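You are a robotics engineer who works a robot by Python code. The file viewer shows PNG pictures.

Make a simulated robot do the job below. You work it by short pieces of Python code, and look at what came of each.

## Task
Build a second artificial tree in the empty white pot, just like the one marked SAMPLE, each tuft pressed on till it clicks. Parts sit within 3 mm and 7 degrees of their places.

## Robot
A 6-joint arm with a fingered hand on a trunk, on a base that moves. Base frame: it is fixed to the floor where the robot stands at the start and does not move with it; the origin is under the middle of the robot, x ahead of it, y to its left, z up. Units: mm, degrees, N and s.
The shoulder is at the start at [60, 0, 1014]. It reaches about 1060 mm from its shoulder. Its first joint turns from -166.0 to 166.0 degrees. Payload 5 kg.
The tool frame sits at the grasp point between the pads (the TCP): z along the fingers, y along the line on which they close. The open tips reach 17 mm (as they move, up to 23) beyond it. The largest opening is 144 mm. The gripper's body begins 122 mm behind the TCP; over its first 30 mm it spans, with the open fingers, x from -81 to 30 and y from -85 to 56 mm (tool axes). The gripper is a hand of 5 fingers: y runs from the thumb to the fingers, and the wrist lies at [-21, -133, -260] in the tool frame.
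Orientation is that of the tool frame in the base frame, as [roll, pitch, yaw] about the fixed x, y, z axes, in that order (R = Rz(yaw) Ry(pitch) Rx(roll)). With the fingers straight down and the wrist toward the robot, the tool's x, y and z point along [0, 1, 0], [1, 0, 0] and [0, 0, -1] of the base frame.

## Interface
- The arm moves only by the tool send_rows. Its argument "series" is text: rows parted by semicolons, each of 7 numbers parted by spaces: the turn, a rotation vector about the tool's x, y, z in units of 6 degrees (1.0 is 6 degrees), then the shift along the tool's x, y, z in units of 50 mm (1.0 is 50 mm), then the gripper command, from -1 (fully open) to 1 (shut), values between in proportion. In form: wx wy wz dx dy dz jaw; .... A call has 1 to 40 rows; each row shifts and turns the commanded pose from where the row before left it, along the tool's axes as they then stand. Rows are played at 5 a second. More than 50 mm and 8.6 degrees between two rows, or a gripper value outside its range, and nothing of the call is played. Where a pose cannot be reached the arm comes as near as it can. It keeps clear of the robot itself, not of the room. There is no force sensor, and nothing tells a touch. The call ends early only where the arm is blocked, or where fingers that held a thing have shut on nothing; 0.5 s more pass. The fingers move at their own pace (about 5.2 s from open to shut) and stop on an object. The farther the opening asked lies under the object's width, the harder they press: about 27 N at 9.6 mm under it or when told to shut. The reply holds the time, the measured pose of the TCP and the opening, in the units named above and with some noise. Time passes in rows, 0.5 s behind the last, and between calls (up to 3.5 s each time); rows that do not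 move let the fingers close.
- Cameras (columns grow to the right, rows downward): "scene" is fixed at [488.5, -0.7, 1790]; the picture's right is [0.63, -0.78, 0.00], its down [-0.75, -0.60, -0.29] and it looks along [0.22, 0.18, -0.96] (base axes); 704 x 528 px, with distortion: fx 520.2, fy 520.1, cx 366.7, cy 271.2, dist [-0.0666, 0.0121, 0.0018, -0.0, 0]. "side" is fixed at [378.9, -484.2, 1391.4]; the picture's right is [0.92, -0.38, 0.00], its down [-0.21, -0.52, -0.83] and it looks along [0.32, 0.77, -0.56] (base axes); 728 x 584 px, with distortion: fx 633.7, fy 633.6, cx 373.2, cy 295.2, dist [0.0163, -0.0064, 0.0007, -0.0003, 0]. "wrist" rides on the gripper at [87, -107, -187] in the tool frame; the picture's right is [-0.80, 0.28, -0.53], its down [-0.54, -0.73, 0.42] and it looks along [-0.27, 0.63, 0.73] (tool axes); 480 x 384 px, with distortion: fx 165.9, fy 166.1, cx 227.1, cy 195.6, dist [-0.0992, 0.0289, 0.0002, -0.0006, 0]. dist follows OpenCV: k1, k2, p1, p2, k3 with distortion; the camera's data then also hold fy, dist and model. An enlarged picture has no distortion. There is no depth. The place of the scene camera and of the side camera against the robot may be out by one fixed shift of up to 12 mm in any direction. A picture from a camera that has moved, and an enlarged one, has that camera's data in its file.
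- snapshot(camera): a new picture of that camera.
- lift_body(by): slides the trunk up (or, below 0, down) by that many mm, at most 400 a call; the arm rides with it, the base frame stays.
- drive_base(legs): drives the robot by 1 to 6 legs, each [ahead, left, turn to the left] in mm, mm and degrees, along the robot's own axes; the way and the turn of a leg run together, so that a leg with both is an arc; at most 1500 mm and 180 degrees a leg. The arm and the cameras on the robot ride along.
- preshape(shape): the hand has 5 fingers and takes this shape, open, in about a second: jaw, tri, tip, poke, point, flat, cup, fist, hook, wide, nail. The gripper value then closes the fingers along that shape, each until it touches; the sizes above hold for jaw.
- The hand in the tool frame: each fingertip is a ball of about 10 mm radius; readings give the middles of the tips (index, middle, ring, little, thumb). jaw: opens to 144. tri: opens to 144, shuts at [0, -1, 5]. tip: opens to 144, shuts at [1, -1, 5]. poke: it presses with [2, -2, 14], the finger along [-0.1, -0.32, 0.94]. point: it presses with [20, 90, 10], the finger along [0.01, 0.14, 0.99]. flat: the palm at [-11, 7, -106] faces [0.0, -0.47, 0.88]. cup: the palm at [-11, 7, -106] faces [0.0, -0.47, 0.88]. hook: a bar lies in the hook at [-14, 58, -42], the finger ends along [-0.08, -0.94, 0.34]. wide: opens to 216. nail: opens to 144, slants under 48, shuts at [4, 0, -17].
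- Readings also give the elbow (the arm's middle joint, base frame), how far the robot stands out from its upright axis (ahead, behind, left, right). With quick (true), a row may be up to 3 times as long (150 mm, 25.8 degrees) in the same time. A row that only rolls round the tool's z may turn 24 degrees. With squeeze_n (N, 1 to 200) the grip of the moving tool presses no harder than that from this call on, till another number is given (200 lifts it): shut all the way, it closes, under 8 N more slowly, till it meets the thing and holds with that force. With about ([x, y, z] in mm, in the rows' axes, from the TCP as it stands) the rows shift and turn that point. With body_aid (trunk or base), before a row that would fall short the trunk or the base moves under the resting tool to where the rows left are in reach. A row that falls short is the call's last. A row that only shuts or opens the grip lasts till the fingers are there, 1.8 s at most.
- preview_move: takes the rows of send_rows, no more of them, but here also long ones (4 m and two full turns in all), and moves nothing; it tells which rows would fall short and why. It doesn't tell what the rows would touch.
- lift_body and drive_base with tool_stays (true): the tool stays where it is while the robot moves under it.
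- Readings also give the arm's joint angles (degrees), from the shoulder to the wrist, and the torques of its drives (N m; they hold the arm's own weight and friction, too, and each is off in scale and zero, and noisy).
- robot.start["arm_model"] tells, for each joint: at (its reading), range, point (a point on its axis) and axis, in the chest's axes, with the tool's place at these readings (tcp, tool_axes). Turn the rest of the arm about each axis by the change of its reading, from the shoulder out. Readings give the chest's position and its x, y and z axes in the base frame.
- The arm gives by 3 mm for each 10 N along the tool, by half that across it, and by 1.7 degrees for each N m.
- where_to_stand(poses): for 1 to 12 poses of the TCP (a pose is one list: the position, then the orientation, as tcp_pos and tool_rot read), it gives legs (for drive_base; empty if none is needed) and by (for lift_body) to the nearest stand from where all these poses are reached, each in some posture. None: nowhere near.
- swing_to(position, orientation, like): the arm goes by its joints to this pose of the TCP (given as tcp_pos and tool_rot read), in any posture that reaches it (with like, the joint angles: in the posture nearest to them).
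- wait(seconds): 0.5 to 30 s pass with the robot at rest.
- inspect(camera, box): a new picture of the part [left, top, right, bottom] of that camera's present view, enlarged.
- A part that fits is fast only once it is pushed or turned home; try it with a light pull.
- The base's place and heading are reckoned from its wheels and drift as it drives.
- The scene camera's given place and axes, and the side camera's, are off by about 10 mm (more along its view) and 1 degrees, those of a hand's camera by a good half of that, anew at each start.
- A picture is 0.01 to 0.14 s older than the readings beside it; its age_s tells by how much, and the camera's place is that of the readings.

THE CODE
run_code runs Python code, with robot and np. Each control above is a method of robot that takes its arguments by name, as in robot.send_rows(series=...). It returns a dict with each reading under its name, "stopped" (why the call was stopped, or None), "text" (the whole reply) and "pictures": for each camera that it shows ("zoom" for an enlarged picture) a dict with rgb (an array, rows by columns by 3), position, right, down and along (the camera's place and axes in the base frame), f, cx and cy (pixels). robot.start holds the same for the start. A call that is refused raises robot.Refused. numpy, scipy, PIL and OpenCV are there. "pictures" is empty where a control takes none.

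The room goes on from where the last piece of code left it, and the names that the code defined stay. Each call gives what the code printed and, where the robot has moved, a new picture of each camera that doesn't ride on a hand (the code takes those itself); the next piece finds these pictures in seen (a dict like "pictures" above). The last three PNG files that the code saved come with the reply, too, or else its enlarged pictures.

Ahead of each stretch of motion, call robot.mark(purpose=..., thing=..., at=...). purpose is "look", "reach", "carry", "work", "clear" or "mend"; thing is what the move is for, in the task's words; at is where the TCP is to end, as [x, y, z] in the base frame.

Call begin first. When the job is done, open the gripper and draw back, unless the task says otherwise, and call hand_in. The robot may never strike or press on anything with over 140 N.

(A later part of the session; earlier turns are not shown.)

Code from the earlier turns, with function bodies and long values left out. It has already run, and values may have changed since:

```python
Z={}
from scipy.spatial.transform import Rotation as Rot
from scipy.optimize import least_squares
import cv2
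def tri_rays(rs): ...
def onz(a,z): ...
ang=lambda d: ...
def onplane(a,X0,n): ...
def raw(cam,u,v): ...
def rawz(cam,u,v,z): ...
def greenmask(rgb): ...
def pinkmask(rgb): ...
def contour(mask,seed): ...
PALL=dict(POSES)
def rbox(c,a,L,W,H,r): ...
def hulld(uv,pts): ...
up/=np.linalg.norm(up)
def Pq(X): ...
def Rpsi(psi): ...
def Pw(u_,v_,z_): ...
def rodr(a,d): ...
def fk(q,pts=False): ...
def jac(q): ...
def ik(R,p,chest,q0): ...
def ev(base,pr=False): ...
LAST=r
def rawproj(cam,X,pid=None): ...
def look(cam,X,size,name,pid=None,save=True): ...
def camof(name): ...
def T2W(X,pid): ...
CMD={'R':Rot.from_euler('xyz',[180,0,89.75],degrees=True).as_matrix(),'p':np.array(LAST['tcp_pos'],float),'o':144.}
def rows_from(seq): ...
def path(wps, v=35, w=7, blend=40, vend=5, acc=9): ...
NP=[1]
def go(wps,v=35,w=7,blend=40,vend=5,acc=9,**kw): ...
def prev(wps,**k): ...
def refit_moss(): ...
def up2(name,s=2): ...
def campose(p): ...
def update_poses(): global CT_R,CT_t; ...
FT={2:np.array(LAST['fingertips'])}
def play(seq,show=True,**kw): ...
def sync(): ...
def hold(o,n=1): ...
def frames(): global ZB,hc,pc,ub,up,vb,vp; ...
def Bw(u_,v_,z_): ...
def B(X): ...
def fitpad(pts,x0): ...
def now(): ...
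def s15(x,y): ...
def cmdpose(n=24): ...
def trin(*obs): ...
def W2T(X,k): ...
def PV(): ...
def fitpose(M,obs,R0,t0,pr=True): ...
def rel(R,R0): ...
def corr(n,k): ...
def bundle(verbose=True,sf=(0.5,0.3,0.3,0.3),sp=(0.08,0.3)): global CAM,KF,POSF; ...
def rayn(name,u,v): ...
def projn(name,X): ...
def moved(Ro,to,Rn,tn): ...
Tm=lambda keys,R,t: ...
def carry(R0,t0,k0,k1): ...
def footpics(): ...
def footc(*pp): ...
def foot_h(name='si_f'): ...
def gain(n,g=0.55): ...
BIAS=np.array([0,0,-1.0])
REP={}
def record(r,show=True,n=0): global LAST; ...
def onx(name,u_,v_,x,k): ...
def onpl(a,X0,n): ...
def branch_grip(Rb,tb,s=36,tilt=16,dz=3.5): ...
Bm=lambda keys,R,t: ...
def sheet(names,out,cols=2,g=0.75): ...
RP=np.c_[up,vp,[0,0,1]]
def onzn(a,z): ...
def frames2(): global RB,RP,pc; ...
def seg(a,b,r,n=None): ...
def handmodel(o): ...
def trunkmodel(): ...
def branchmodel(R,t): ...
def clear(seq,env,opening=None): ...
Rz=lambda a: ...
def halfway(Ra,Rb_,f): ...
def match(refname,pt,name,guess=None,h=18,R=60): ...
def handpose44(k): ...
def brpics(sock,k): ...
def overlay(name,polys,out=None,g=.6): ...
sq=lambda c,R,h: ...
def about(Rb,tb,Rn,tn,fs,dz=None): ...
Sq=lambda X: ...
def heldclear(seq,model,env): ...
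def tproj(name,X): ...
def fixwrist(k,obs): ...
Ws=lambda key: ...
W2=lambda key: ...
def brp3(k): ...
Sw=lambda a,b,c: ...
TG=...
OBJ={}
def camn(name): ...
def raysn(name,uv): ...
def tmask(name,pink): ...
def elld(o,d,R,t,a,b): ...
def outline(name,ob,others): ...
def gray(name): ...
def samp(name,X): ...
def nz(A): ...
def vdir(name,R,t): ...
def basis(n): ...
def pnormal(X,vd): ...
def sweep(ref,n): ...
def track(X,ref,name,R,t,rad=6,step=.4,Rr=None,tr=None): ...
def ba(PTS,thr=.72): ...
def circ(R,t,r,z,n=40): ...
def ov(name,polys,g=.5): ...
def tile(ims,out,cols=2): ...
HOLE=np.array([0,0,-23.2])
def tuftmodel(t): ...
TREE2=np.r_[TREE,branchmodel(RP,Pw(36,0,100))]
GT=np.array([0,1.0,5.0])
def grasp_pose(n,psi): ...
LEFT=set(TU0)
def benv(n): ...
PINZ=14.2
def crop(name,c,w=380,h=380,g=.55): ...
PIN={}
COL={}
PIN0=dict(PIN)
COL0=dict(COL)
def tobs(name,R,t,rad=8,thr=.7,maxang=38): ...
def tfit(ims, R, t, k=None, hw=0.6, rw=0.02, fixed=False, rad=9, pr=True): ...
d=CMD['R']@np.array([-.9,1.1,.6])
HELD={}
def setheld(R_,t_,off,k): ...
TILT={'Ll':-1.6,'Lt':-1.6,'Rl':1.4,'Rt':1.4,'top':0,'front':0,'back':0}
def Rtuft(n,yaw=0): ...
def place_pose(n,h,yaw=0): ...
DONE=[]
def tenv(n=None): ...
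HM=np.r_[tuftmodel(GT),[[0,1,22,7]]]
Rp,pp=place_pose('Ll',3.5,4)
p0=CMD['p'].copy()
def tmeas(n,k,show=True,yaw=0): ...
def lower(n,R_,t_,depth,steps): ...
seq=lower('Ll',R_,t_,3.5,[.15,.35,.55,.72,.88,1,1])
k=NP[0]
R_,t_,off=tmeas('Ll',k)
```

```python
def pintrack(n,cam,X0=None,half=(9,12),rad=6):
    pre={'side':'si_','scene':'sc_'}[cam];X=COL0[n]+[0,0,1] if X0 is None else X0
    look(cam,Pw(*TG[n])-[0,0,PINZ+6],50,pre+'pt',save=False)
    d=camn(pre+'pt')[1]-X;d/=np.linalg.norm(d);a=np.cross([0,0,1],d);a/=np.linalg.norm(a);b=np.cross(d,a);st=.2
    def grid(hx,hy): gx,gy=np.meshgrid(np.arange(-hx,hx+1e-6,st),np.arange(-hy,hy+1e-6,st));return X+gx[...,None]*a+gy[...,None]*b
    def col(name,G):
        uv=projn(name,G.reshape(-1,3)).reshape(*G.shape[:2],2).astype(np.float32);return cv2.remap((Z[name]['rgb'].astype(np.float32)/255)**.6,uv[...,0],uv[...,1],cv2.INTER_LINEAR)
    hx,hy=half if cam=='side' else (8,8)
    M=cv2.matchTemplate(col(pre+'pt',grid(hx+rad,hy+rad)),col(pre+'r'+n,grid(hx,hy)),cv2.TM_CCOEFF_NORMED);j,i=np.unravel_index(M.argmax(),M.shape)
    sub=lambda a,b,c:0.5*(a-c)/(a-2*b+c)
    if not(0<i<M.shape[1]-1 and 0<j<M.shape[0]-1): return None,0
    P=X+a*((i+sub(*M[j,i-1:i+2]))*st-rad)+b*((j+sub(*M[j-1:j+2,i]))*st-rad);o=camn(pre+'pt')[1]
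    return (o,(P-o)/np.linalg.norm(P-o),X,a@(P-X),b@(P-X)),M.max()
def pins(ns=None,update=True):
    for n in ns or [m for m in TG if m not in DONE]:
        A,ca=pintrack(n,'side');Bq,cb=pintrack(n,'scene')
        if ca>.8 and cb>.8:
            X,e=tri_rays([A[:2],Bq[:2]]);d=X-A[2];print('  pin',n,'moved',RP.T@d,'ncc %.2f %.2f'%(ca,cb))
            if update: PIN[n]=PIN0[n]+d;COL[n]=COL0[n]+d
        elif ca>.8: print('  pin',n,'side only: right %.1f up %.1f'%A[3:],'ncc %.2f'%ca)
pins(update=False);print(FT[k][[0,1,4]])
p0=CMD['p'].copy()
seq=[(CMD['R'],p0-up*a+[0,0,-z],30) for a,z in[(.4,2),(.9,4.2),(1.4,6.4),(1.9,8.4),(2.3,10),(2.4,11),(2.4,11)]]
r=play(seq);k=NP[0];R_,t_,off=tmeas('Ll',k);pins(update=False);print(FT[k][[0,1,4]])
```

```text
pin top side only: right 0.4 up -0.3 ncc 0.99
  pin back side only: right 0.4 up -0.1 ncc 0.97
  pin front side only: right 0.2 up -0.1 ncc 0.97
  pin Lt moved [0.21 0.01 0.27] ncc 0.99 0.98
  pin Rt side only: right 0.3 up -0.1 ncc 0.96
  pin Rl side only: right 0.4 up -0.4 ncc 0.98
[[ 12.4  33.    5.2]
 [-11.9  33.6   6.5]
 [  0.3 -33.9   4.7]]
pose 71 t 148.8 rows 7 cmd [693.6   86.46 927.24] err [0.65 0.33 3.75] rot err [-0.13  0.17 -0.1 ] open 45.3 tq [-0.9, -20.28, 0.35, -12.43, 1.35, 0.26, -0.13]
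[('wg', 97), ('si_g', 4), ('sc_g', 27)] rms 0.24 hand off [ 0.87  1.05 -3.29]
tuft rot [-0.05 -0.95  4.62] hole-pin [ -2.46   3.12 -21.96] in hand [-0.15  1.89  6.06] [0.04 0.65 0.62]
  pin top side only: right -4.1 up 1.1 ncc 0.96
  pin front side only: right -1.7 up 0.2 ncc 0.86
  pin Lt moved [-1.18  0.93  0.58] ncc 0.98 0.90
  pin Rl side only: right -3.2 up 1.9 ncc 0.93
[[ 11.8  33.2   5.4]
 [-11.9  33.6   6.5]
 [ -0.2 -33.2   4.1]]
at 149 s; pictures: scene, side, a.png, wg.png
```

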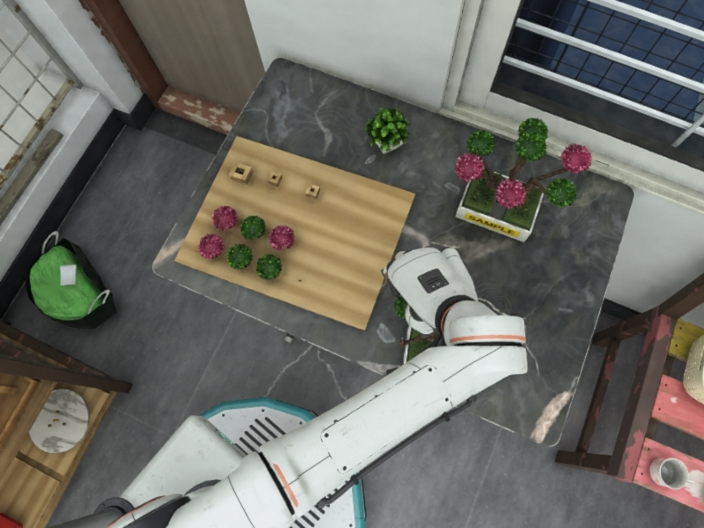

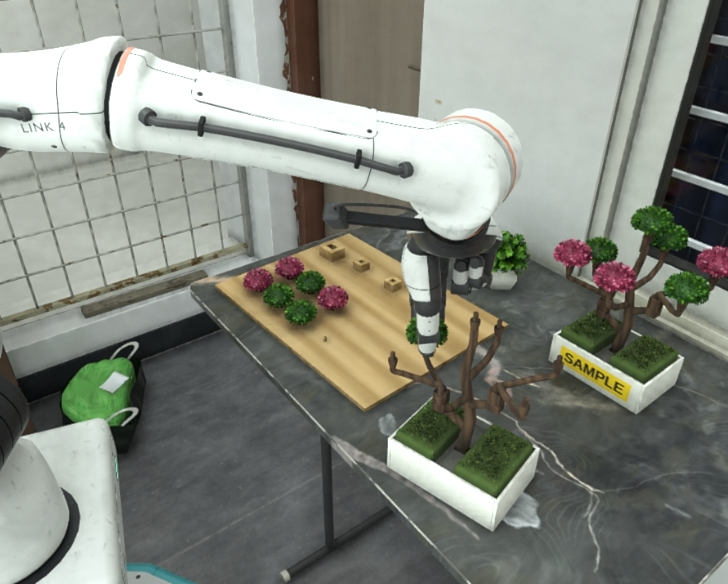

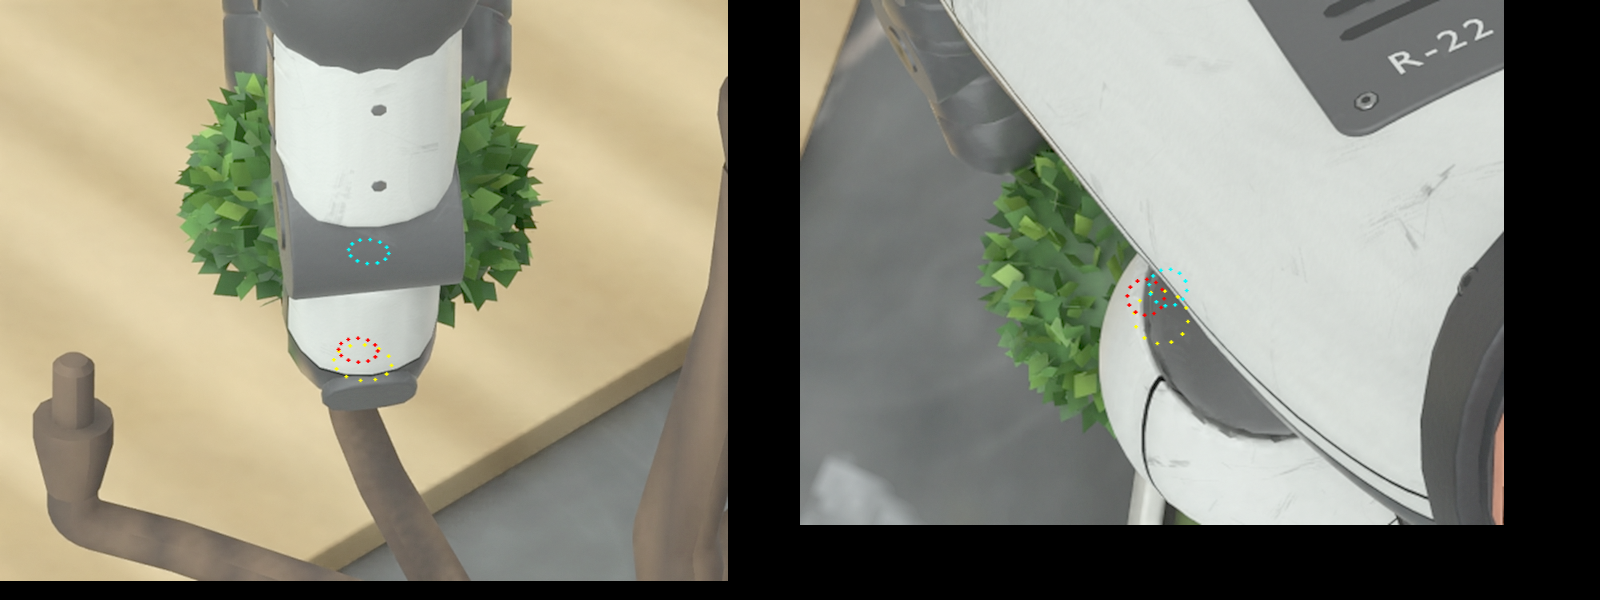

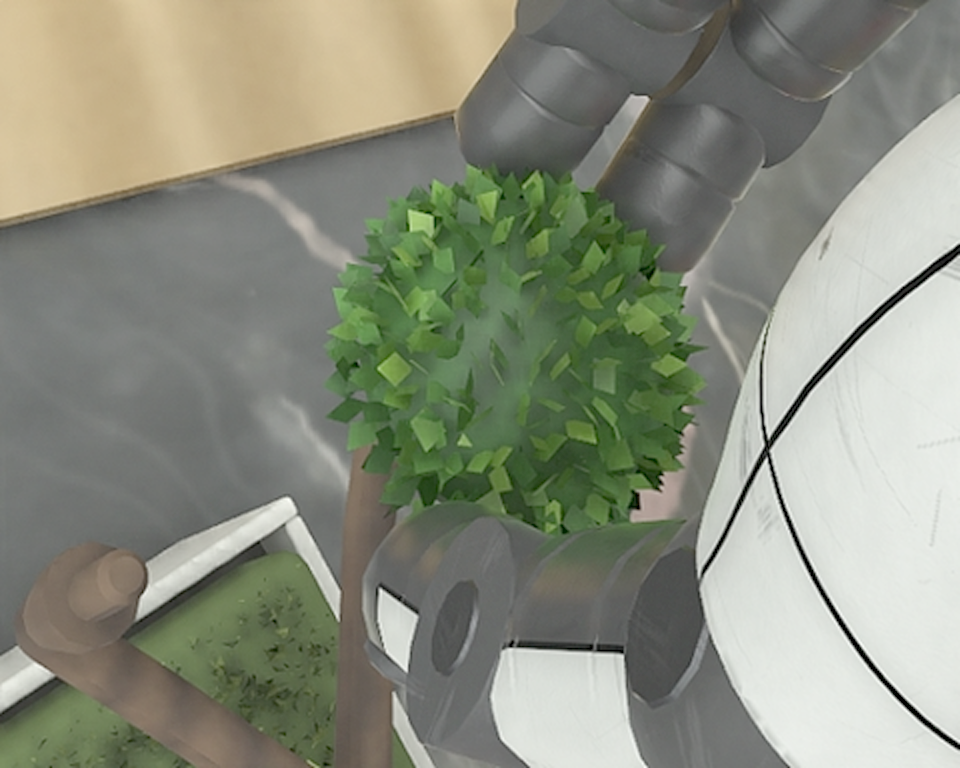

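```python
DR=[np.array([-1,.5,.6])]
def tfit(ims,R,t,off0=np.zeros(3),hw=.6,rw=.02,fixed=False,rad=9,pr=True):
    off=np.array(off0,float);R0,t0=R,t
    for it in range(2):
        A=[]
        for i in ims:
            w=camof(i)=='wrist';O=tobs(i,R,t-off*w,rad if it==0 else 4)
            if len(O)<5: continue
            X=np.array([o[0] for o in O]);uv=np.array([o[1] for o in O]);e=uv-projn(i,X@R.T+t-off*w);sc_=Z[i]['f']/np.linalg.norm(camn(i)[1]-t)
            D=np.linalg.norm(e[:,None]-e[None],axis=2)/sc_;ok=D[(D<.7).sum(1).argmax()]<(1.6 if it==0 else .8)
            if ok.sum()<5: continue
            o,d=raysn(i,uv[ok]);A.append((i,X[ok],o,d,w))
        def f(x):
            Rx=Rot.from_rotvec(np.radians(x[:3])).as_matrix()@R0
            return np.r_[np.concatenate([np.cross(X@Rx.T+t0+x[3:6]-o-(off0+x[6:])*w,d).ravel() for i,X,o,d,w in A]),x[:3]*(30 if fixed else rw),x[3:6]*(30 if fixed else .02),x[6:]*hw]
        s=least_squares(f,np.zeros(9),loss='soft_l1',f_scale=.25);R=Rot.from_rotvec(np.radians(s.x[:3])).as_matrix()@R0;t=t0+s.x[3:6];off=off0+s.x[6:]
    if pr: print([(a[0],len(a[1])) for a in A],'rms',round(np.sqrt((s.fun[:-9]**2).mean()*3),2),'hand off',off)
    return R,t,off
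def tmeas(n,k,show=True):
    o0=REP[k][1]-PALL[k][1]+DR[0]
    c=T2W(HELD['t'],k);look('wrist',c+[0,0,-10],130,'wg',k,save=False);up2('wg');look('side',c+[0,0,-15],110,'si_g',save=False);look('scene',c,110,'sc_g',save=False)
    R_,t_,off=tfit(['wg','si_g','sc_g'],PALL[k][0]@HELD['R'],c+o0,o0,hw=.4)
    h=R_@HOLE+t_;print('tuft rot',rel(R_,RP),'hole-pin',RP.T@(h-PIN[n]),'in hand',W2T(t_-off,k),rel(PALL[k][0].T@R_,HELD['R']),'meas-rep',off-(REP[k][1]-PALL[k][1]))
    if show: tile([ov(i,[(circ(RP,COL[n]-off*(i=='wg'),4.4,-11,12),(255,255,0)),(circ(RP,PIN[n]-off*(i=='wg'),3,0,12),(0,255,255)),(circ(R_,h-off*(i=='wg'),3,0,12),(255,0,0))],.6) for i in['si_g','sc_g']],'a');gain('wg',.6)
    return R_,t_,off
R_,t_,off=tmeas('Ll',k,False)
def force(tq0):
    q=np.array(LAST['joint angles'])[[0,1,3,4,5,6]];J=jac(q)[:3]/1000;d=(np.array(LAST['joint torques'])-tq0)[[0,1,3,4,5,6]];w=np.array([1,1,1.2,3,3,3.])
    F=np.linalg.lstsq(J.T*w[:,None],-d*w,rcond=None)[0];return RP.T@F,(J.T@F+d).round(2)
TQ0=(np.array([-0.83,-21.77,0.88,-13.38,2.48,0.96,-0.06])+[-1.12,-22.19,0.59,-13.42,2.4,1.06,-0.02])/2
print(force(TQ0))
look('side',Pw(-30,0,90),300,'si_t');gain('si_t',.6);look('side',Pw(-60,10,95),100,'si_b');gain('si_b',.6)
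```

```text
[('wg', 96), ('si_g', 43), ('sc_g', 27)] rms 0.24 hand off [-0.58  0.32  5.38]
tuft rot [-0.4  -1.09  4.6 ] hole-pin [ -2.5    0.74 -12.56] in hand [0.21 1.39 5.33] [-0.32  0.52  0.6 ] meas-rep [-1.22 -0.02  0.63]
(array([-1.87,  0.7 ,  3.65]), array([-0.96, -0.21, -0.24, -0.2 , -0.04,  0.04]))
at 149 s; pictures: wg.png, si_t.png, si_b.png
```

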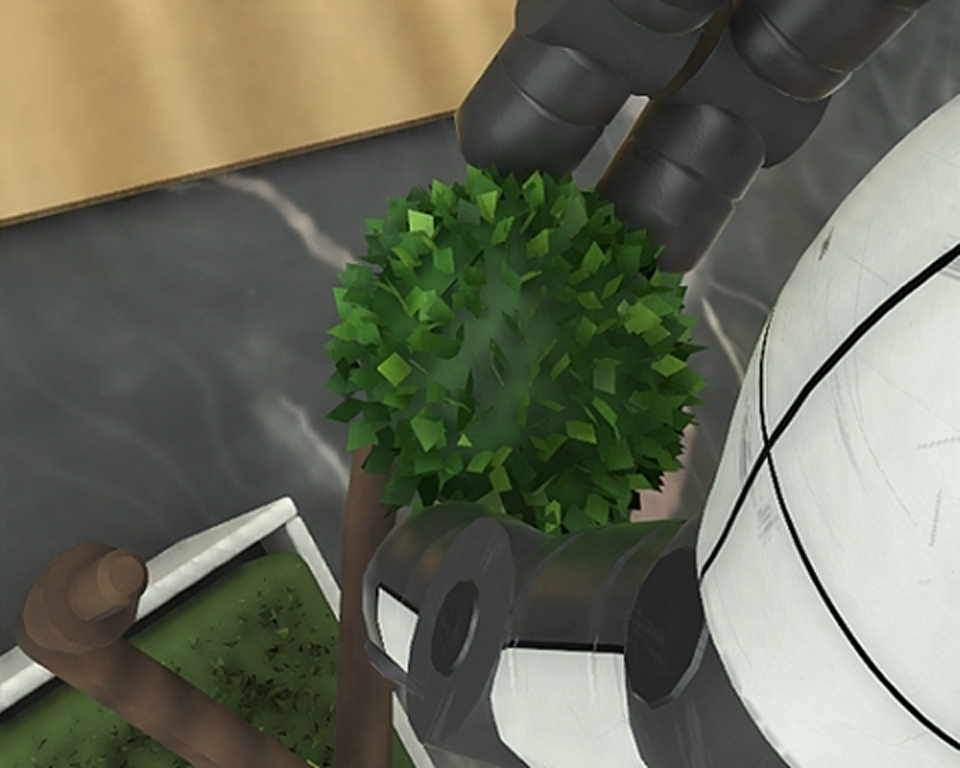

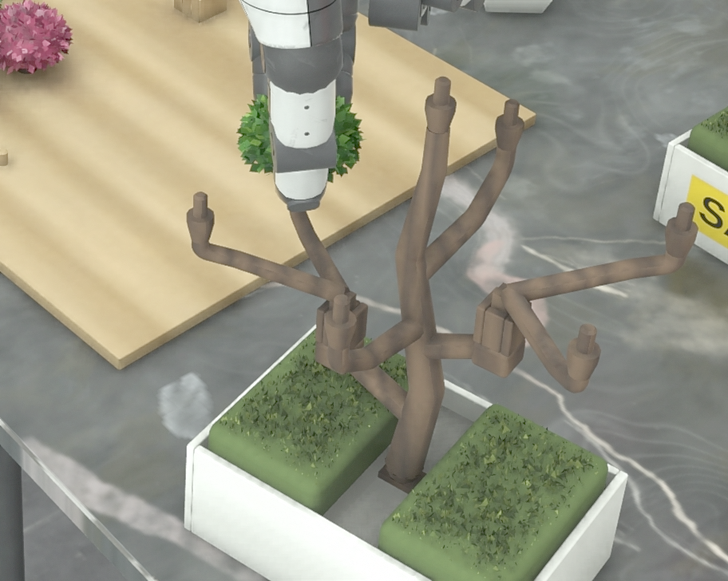

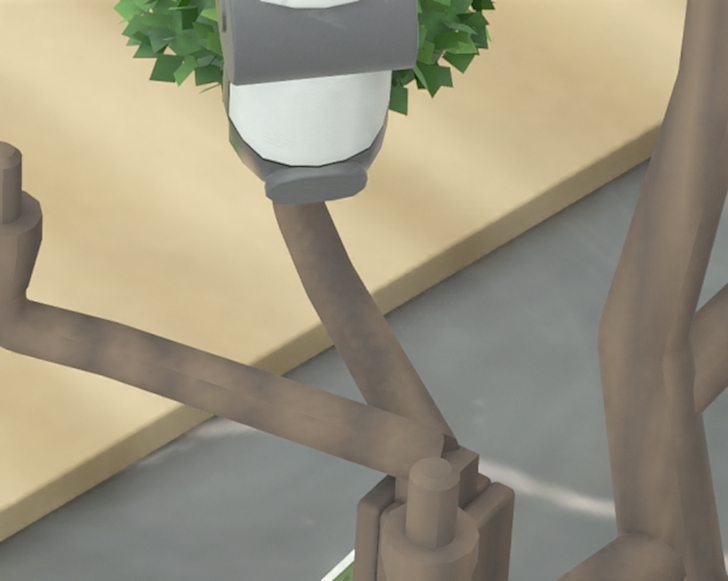

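```python
p0=CMD['p'].copy()
r=play([(CMD['R'],p0+[0,0,-z]-up*z*.1,30) for z in(1.5,3,4.2,4.2)]);k=NP[0];R_,t_,off=tmeas('Ll',k,False);pins(update=False);print(force(TQ0))
look('side',Pw(-30,0,90),300,'si_t');gain('si_t',.6);look('side',Pw(-60,10,95),100,'si_b');gain('si_b',.6)
```

```text
pose 72 t 149.7 rows 4 cmd [693.39  86.82 923.04] err [-0.52  0.49  7.56] rot err [-0.16  0.15 -0.08] open 45.7 tq [-0.2, -16.87, 0.49, -9.6, 0.39, -0.03, -0.24]
[('wg', 94), ('si_g', 42), ('sc_g', 25)] rms 0.26 hand off [-1.02  0.3   9.01]
tuft rot [-0.33 -1.39  4.62] hole-pin [ -3.07   0.84 -12.99] in hand [0.01 1.8  5.19] [-0.26  0.22  0.63] meas-rep [-0.5  -0.19  0.45]
  pin top side only: right -4.7 up 1.2 ncc 0.96
  pin front side only: right -1.9 up 0.2 ncc 0.83
  pin Lt moved [-1.33  0.99  0.48] ncc 0.98 0.89
  pin Rl side only: right -3.7 up 2.1 ncc 0.92
(array([-1.81,  1.82,  9.91]), array([-0.57, -0.01, -0.24, -0.13,  0.  , -0.02]))
at 150 s; pictures: scene, side, wg.png, si_t.png, si_b.png
```

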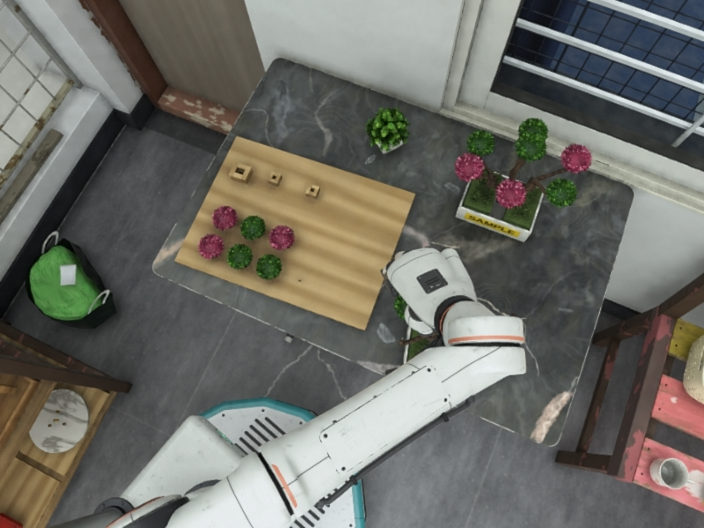

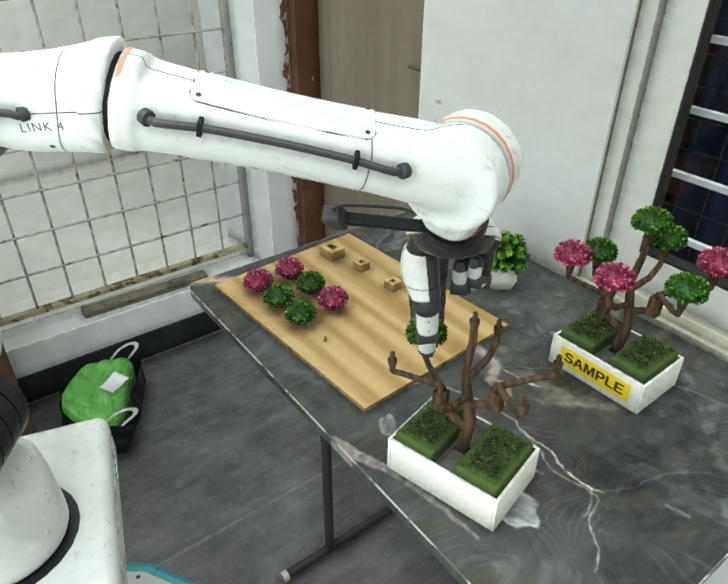

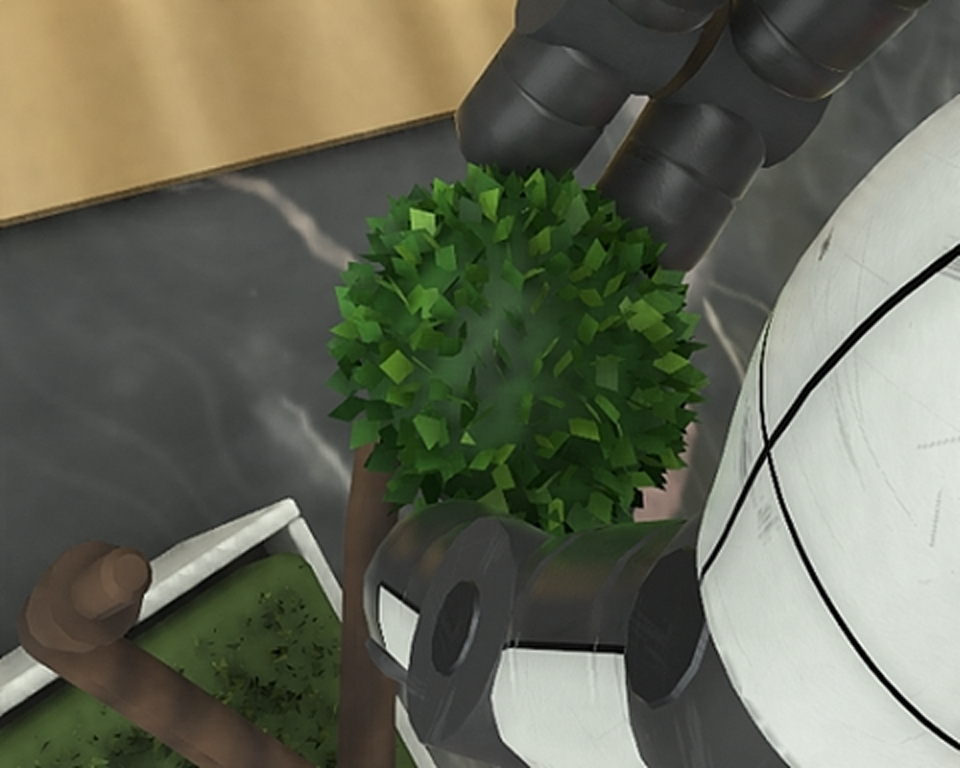

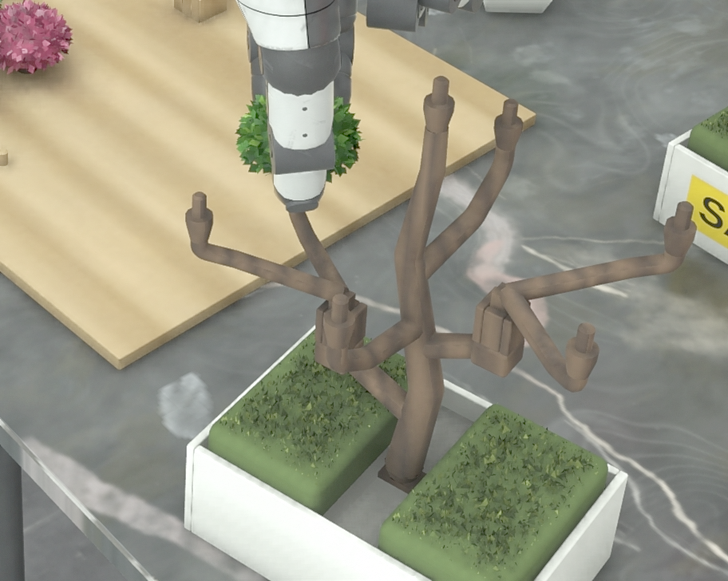

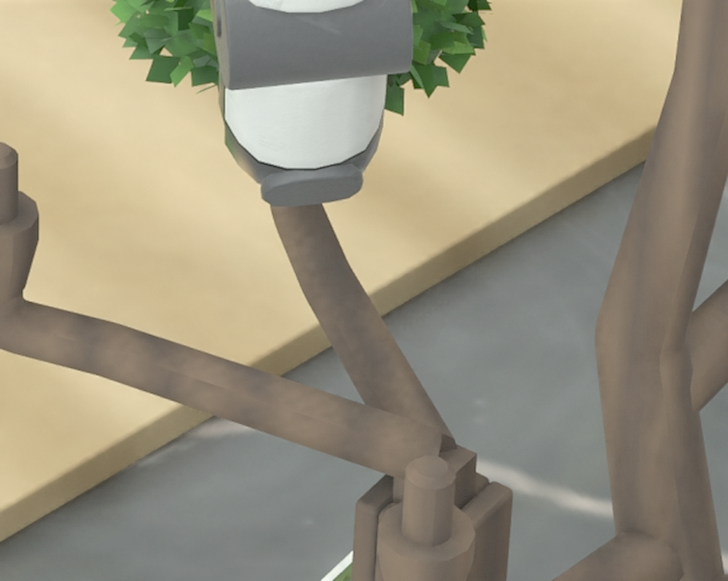

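```python
p0=CMD['p'].copy();p1=np.r_[(p0+up*2.4)[:2],935.1]
robot.mark(purpose='work',thing='light pull on the green tuft',at=list(p1))
r=play([(CMD['R'],p0+(p1-p0)*[g,g,f],30) for f,g in[(.25,.05),(.55,.3),(.8,.9),(1,1),(1,1)]]);k=NP[0];R_,t_,off=tmeas('Ll',k,False);pins(update=False);print(force(TQ0))
look('side',Pw(-30,0,90),300,'si_t');gain('si_t',.6);look('side',Pw(-60,10,95),100,'si_b');gain('si_b',.6)
```

```text
pose 73 t 150.9 rows 5 cmd [694.57  84.73 935.1 ] err [-1.74 -0.17  1.  ] rot err [-0.06  0.23 -0.05] open 45.2 tq [-1.11, -22.3, 0.67, -14.04, 2.36, 1.17, -0.05]
[('wg', 92), ('si_g', 41), ('sc_g', 31)] rms 0.24 hand off [-1.92 -0.2   3.08]
tuft rot [-0.04 -1.    4.5 ] hole-pin [-0.65 -0.56 -7.41] in hand [0.12 1.3  5.74] [0.04 0.6  0.5 ] meas-rep [-0.18 -0.03  1.08]
  pin top side only: right -2.6 up 0.2 ncc 0.97
  pin back side only: right -2.4 up 0.3 ncc 0.86
  pin front side only: right -1.2 up -0.2 ncc 0.86
  pin Lt moved [-0.47 -0.26  3.47] ncc 0.98 0.98
  pin Rt side only: right -0.4 up 0.2 ncc 0.81
  pin Rl side only: right -1.6 up 0.6 ncc 0.96
(array([ 0.03,  0.6 , -1.05]), array([-0.3 ,  0.23, -0.34, -0.09,  0.05, -0.03]))
at 151 s; pictures: scene, side, wg.png, si_t.png, si_b.png
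```

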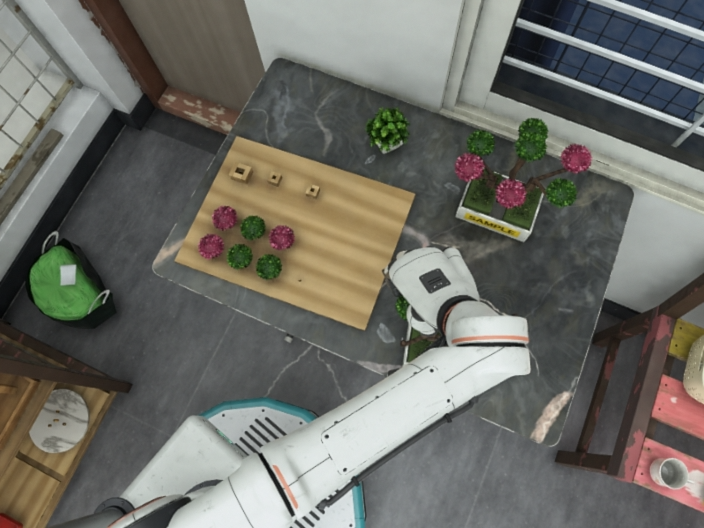

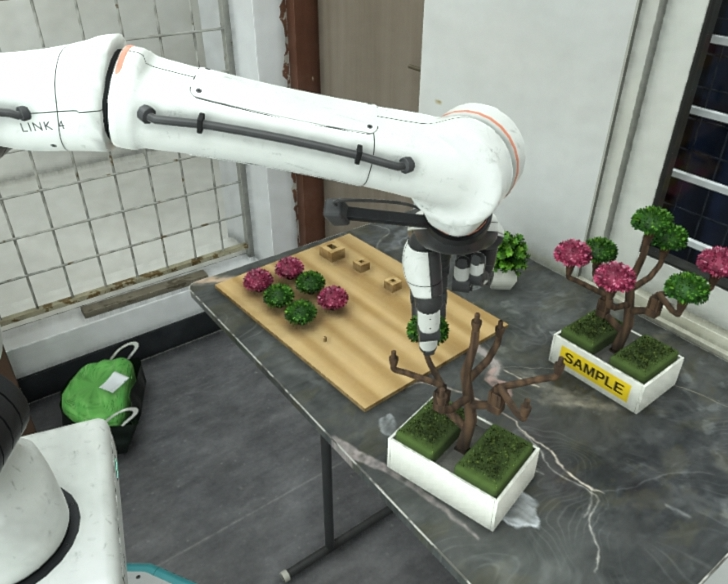

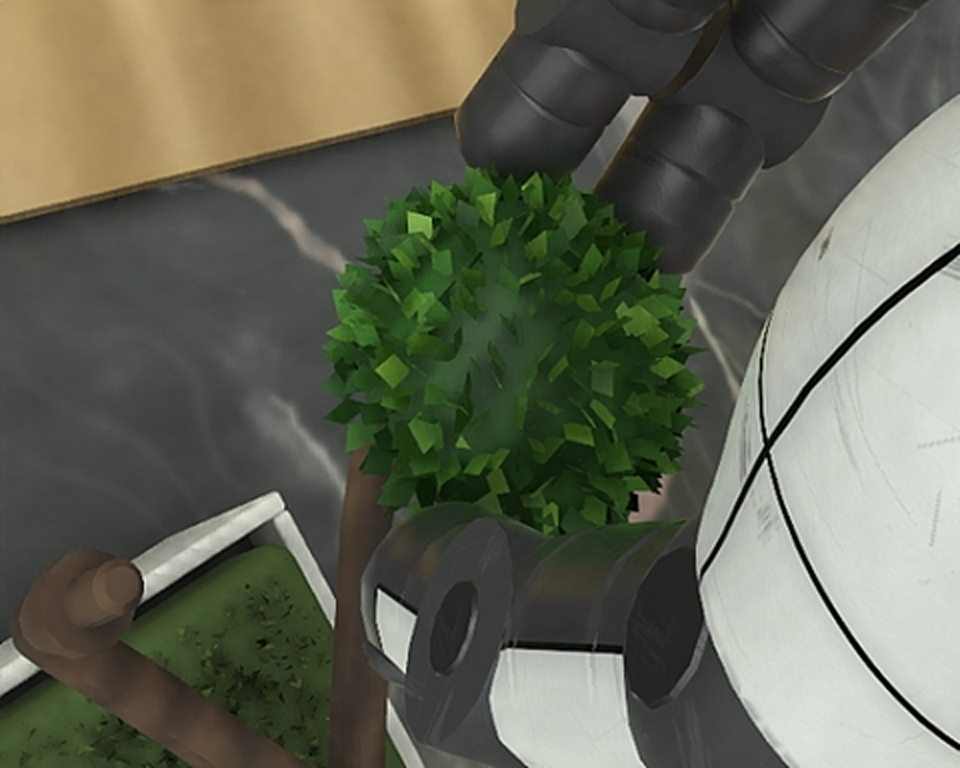

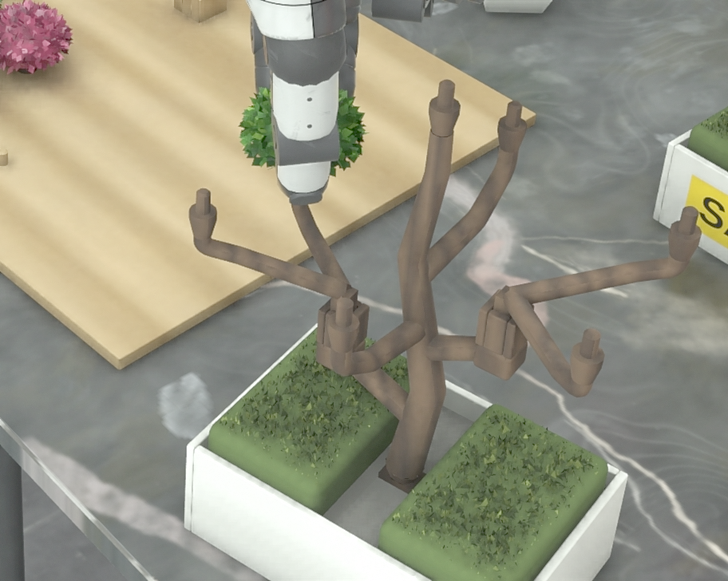

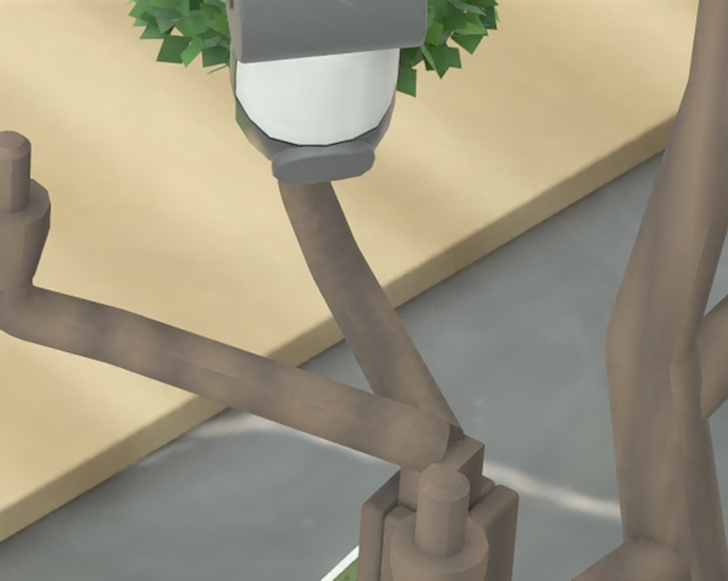

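```python
def tuftmodel(t):
    a=np.linspace(0,2*np.pi,16,endpoint=False);return np.r_[np.c_[13*np.cos(a),13*np.sin(a),np.zeros(16),np.full(16,12)],[[0,0,0,16]]]+np.r_[t,0]
HM=np.r_[tuftmodel(GT),[[0,1,22,7]]]
p0=CMD['p'].copy();p1=p0+[0,0,-4.2]+up*.3
robot.mark(purpose='clear',thing='green tuft, seated',at=list(p1+[0,0,80]))
r=play([(CMD['R'],(p0+p1)/2,30),(CMD['R'],p1,30),(CMD['R'],p1,62)]);k=NP[0];R_,t_,off=tmeas('Ll',k,False);pins(update=False)
DONE.append('Ll')
def reach_seq(tn,psi,zc=None,o=62):
    Rg,pg=grasp_pose(tn,psi);pg=pg+GOFF;p0=CMD['p'].copy();zc=zc or p0[2]+60
    seq=path([(np.r_[p0[:2],zc],None,None),(np.r_[p0[:2]*.35+pg[:2]*.65,zc],halfway(CMD['R'],Rg,.7),o),(pg+[0,0,75],Rg,o),(pg,Rg,o)],blend=45,vend=4,acc=8)
    print('tree',[c[0] for c in clear(seq,tenv())],'board',[c[0] for c in clear(seq,benv(tn))][-6:],robot.preview_move(series=rows_from(seq))['text'][:60]);return seq
GOFF=np.array([.9,0,-.8])
print([(ps,clear([(*grasp_pose('P1',ps),62)],benv('P1'))[0][0]) for ps in(55,60,64,68)])
seq=reach_seq('P1',63)
```

```text
pose 74 t 152.8 rows 3 cmd [694.71  84.47 930.9 ] err [-0.36  0.53 -0.51] rot err [-0.13  0.26 -0.1 ] open 62.6 tq [-1.4, -23.02, 0.61, -13.5, 2.37, 1.04, -0.01]
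[('wg', 102), ('si_g', 35), ('sc_g', 38)] rms 0.25 hand off [-1.18  0.37  1.74]
tuft rot [-1.52 -2.12  4.7 ] hole-pin [ -2.19   1.52 -12.38] in hand [0.99 3.95 5.16] [-1.47 -0.47  0.72] meas-rep [-0.82 -0.17  1.25]
  pin top side only: right -2.7 up 1.7 ncc 0.97
  pin back side only: right -2.6 up 0.9 ncc 0.85
  pin front side only: right -1.1 up 0.5 ncc 0.88
  pin Lt moved [-0.97  1.73  1.04] ncc 0.98 0.91
  pin Rl side only: right -2.1 up 2.7 ncc 0.92
[(55, 6), (60, 9), (64, 10), (68, 7)]
tree [5, 12, 26, 34, 36, 49, 71, 99, 129, 161, 192, 221, 247, 264, 275, 287, 299, 301, 293, 284, 279, 276] board [70, 49, 29, 15, 11, 10] every row is in reach
fingertips at the last pose, as now be
at 153 s; pictures: scene, side, wg.png
```

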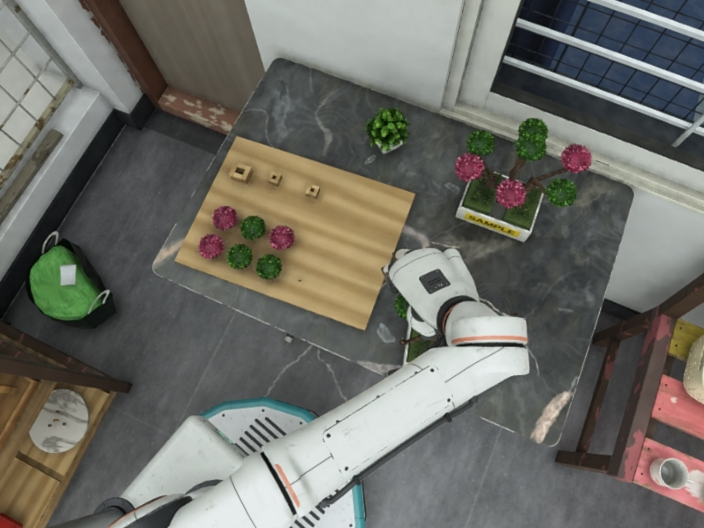

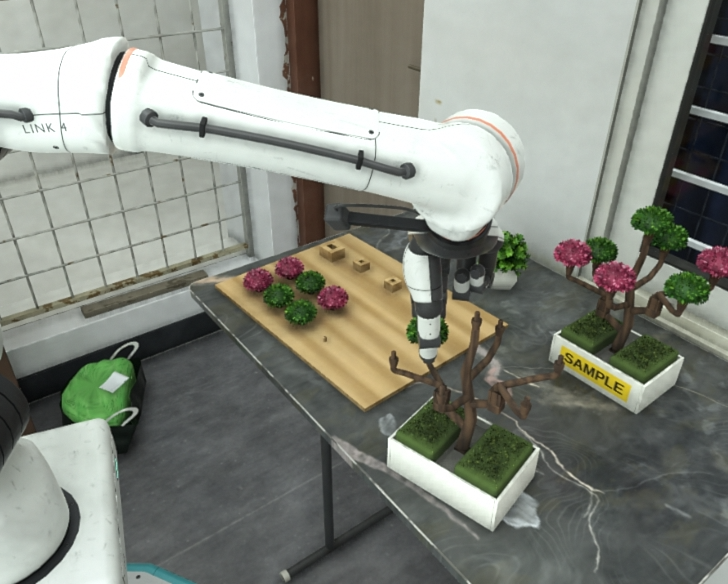

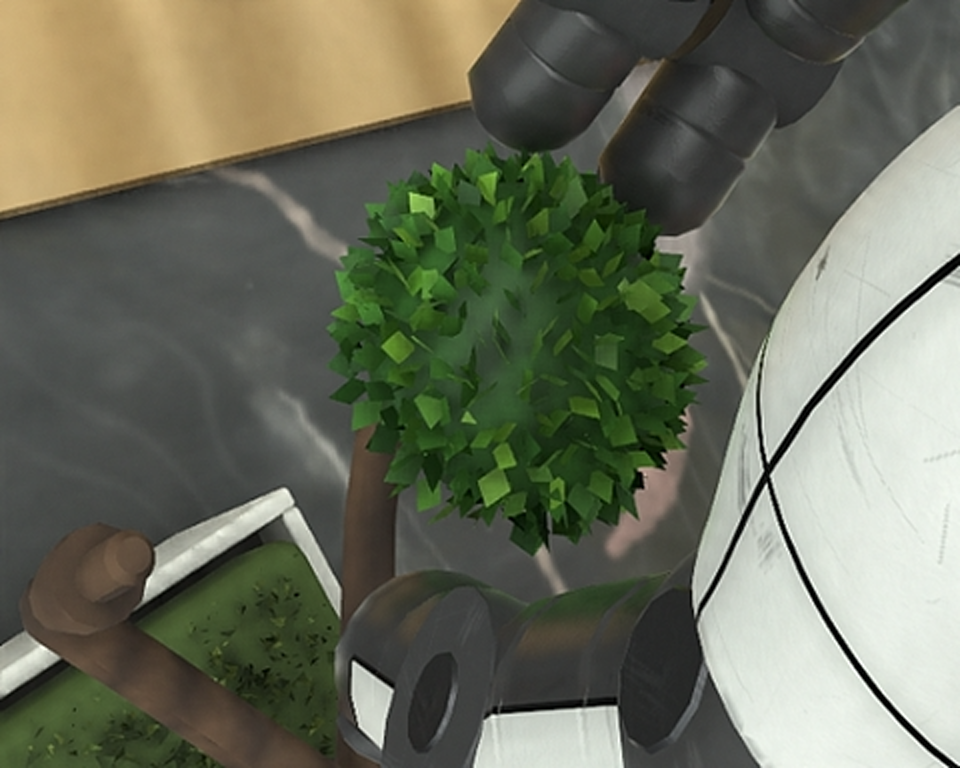

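```python
def atgrasp(tn):
    k=NP[0];look('wrist',T2W(GT,k),110,'wg',k,save=False);up2('wg');gain('wg',.6)
    R_,t_,off=tfit(['wg'],OBJ[tn]['R'],OBJ[tn]['t'],REP[k][1]-PALL[k][1]+[-.5,0,-.2],fixed=True);e=W2T(t_-off,k);print('tuft in tool',e);return e
def tcheck(n,yaw=0,pr=True):
    t0=FIN[n][1] if n in FIN else Pw(*TG[n]);R0=FIN[n][0] if n in FIN else Rtuft(n,yaw)
    look('side',t0,110,'si_k',save=False);look('scene',t0,110,'sc_k',save=False)
    R_,t_,off=tfit(['si_k','sc_k'],R0,t0,rad=14,pr=pr);FIN[n]=(R_,t_);print(' ',n,'rot',rel(R_,RP),'vs sample',Pq(t_)-Sq(OBJ['S'+n]['t']))
FIN={'Ll':(R_,t_)}
robot.mark(purpose='reach',thing='pink tuft',at=list(seq[-1][1]))
r=play(seq);e=atgrasp('P1');pins();tcheck('Ll')
look('side',FIN['Ll'][1]+[0,0,-15],60,'si_k');gain('si_k',.5)
```

```text
pose 75 t 157.7 rows 22 cmd [631.7  519.7  796.62] err [ 0.31  0.16 -1.  ] rot err [-0.23 -0.12 -0.25] open 62.6 tq [-0.49, -24.74, 0.51, -13.47, 1.23, -0.75, -0.09]
[('wg', 132)] rms 0.24 hand off [ 0.47 -0.93  0.17]
tuft in tool [1.64 1.21 4.37]
  pin top side only: right -2.7 up 1.7 ncc 0.97
  pin back moved [-3.19  1.49 -0.65] ncc 0.85 0.87
  pin front moved [-1.87  0.96 -0.87] ncc 0.88 0.92
  pin Lt moved [-0.88  1.79  1.06] ncc 0.98 0.91
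  pin Rl moved [-2.75  1.45  1.62] ncc 0.94 0.97
[('si_k', 145), ('sc_k', 145)] rms 0.21 hand off [0. 0. 0.]
  Ll rot [-1.97 -2.39  4.67] vs sample [-3.95  3.18 -3.39]
at 158 s; pictures: scene, side, wg.png, si_k.png
```

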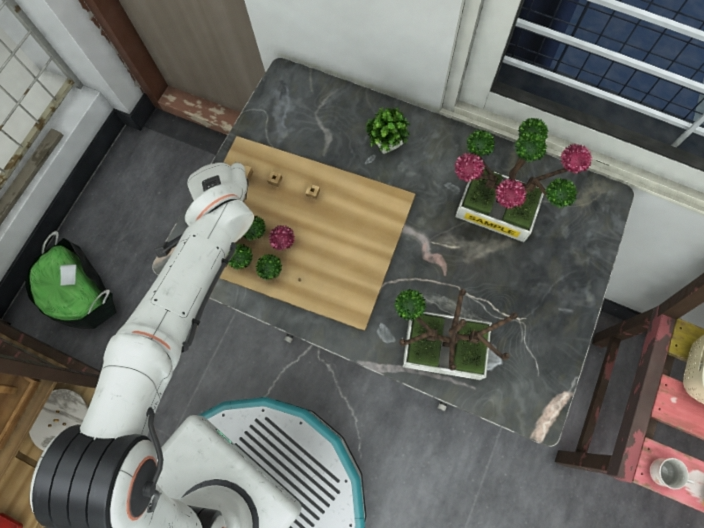

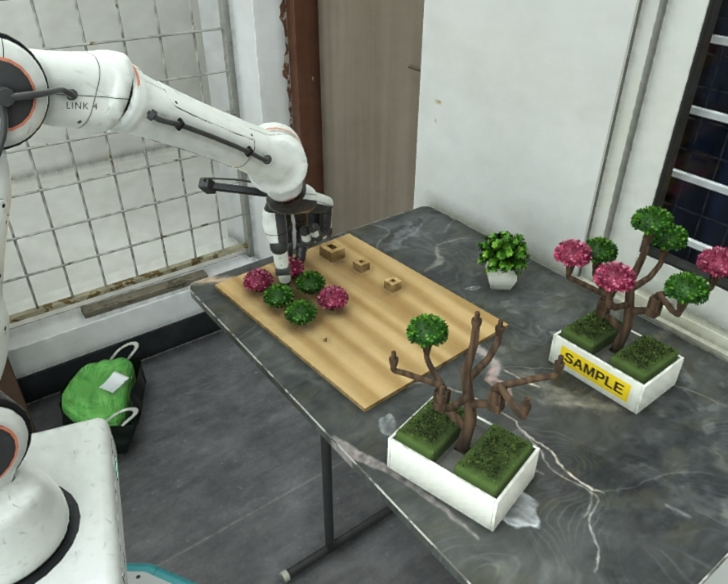

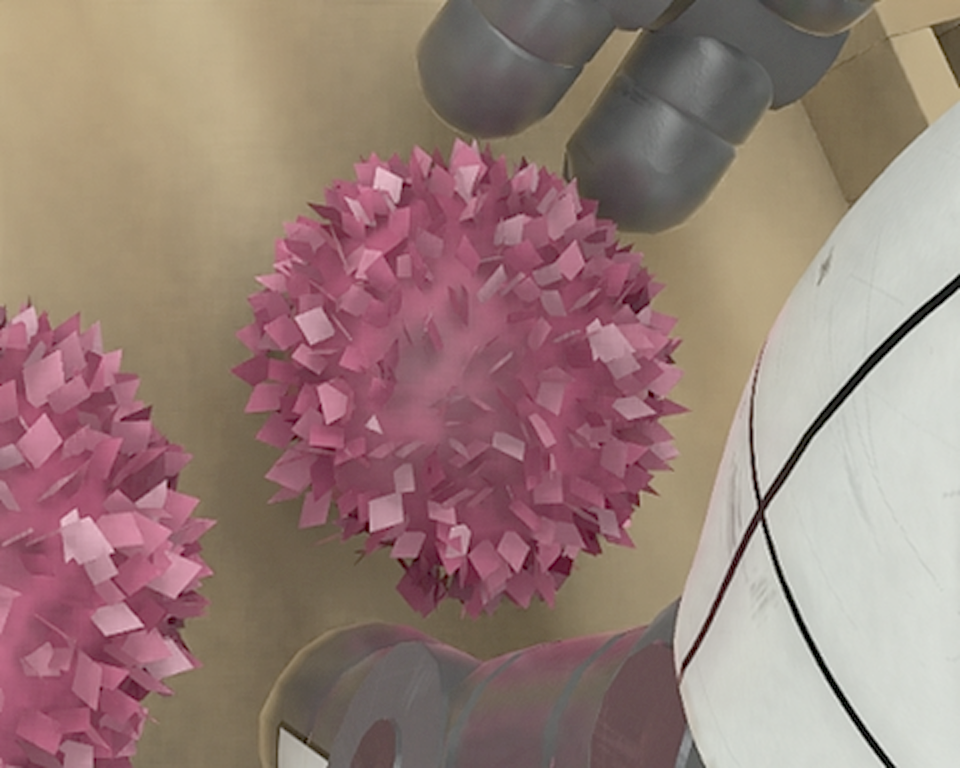

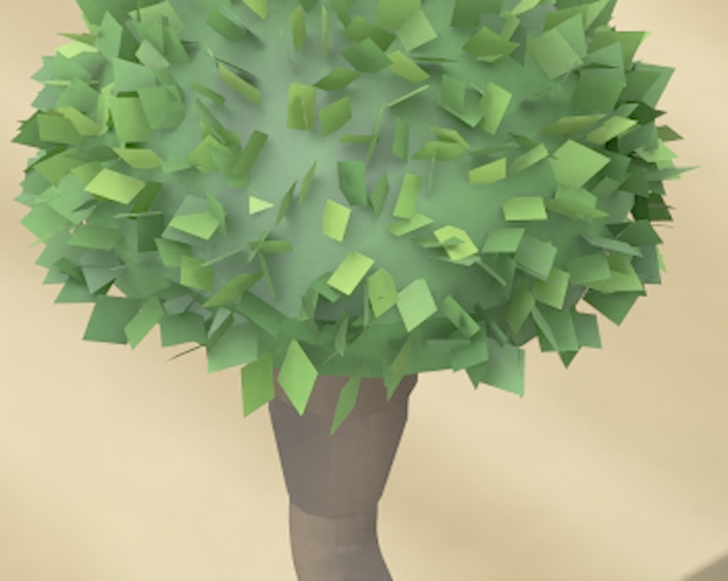

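```python
def grip(tn,e):
    d=(e-[.6,1,4.7])*.8;d=CMD['R']@d if np.linalg.norm(d)>.6 else np.zeros(3)
    seq=([(CMD['R'],CMD['p']+d,56)] if d.any() else [])+[(CMD['R'],CMD['p']+d,30)]
    r=play(seq,squeeze_n=18);k=NP[0];assert 43<r['opening']<51
    look('wrist',T2W(GT,k),110,'wg',k,save=False);up2('wg');look('side',OBJ[tn]['t'],110,'si_g',save=False);look('scene',OBJ[tn]['t'],110,'sc_g',save=False)
    R_,t_,off=tfit(['wg','si_g','sc_g'],OBJ[tn]['R'],OBJ[tn]['t']);print('rot',rel(R_,OBJ[tn]['R']),'moved',t_-OBJ[tn]['t'],'in hand',W2T(t_-off,k));setheld(R_,t_,off,k);LEFT.discard(tn)
POFS=np.array([-.7,-.3,2.4])
def carry(tn,n,yaw,h=4,zc=None,run=True):
    Rp,pp=place_pose(n,h,yaw);pp=pp-POFS;p0=CMD['p'].copy();zc=zc or pp[2]+45
    seq=path([(p0+[0,0,70],None,None),(np.r_[p0[:2]*.65+pp[:2]*.35,zc],halfway(CMD['R'],Rp,.5),None),(np.r_[pp[:2],zc],Rp,None),(pp,Rp,None)],blend=50,vend=2,acc=7);seq.append(seq[-1])
    a,b=[c[0] for c in clear(seq,tenv(n),49)],heldclear(seq,HM,tenv(n));print('hand',a[-9:],'tuft',b[-9:],'psi',np.degrees(np.arctan2(Rp[1,1],Rp[0,1])).round(1));pv=robot.preview_move(series=rows_from(seq))['text']
    assert min(a)>3 and min(b)>3 and pv.startswith('every row'),pv
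    if not run: return
    robot.mark(purpose='carry',thing=('pink' if tn[0]=='P' else 'green')+' tuft to its pin on the tree',at=list(pp))
    r=play(seq);global TQ0;TQ0=np.array(r['joint torques']);return tmeas(n,NP[0])
grip('P1',e)
R_,t_,off=carry('P1','Lt',3)
```

```text
pose 76 t 159.3 rows 2 cmd [631.03 520.22 796.89] err [ 1.38 -0.17 -1.25] rot err [-0.3  -0.12 -0.25] open 46.3 tq [-1.94, -24.07, 0.45, -14.42, 1.34, -0.71, 0.04]
[('wg', 116), ('si_g', 26)] rms 0.21 hand off [ 1.62 -0.07  0.03]
rot [-0.01  0.29  1.27] moved [ 0.82  2.18 -0.59] in hand [1.71 2.07 5.08]
hand [77, 69, 59, 50, 36, 22, 15, 13, 13] tuft [77, 61, 52, 51, 42, 30, 24, 22, 22] psi 75.5
pose 77 t 164.3 rows 24 cmd [636.86  56.84 963.38] err [-1.01 -1.    0.56] rot err [-0.25  0.3  -0.29] open 46.2 tq [-0.85, -21.07, 0.68, -12.71, 2.47, 1.48, -0.1]
[('wg', 112), ('si_g', 48), ('sc_g', 44)] rms 0.27 hand off [-1.14 -0.47  2.49]
tuft rot [ 0.1  -1.58  2.21] hole-pin [-0.24 -1.04  4.38] in hand [2.19 1.66 4.79] [ 0.13  0.01 -0.79] meas-rep [-0.13  0.53  0.93]
at 164 s; pictures: scene, side, a.png, wg.png
```

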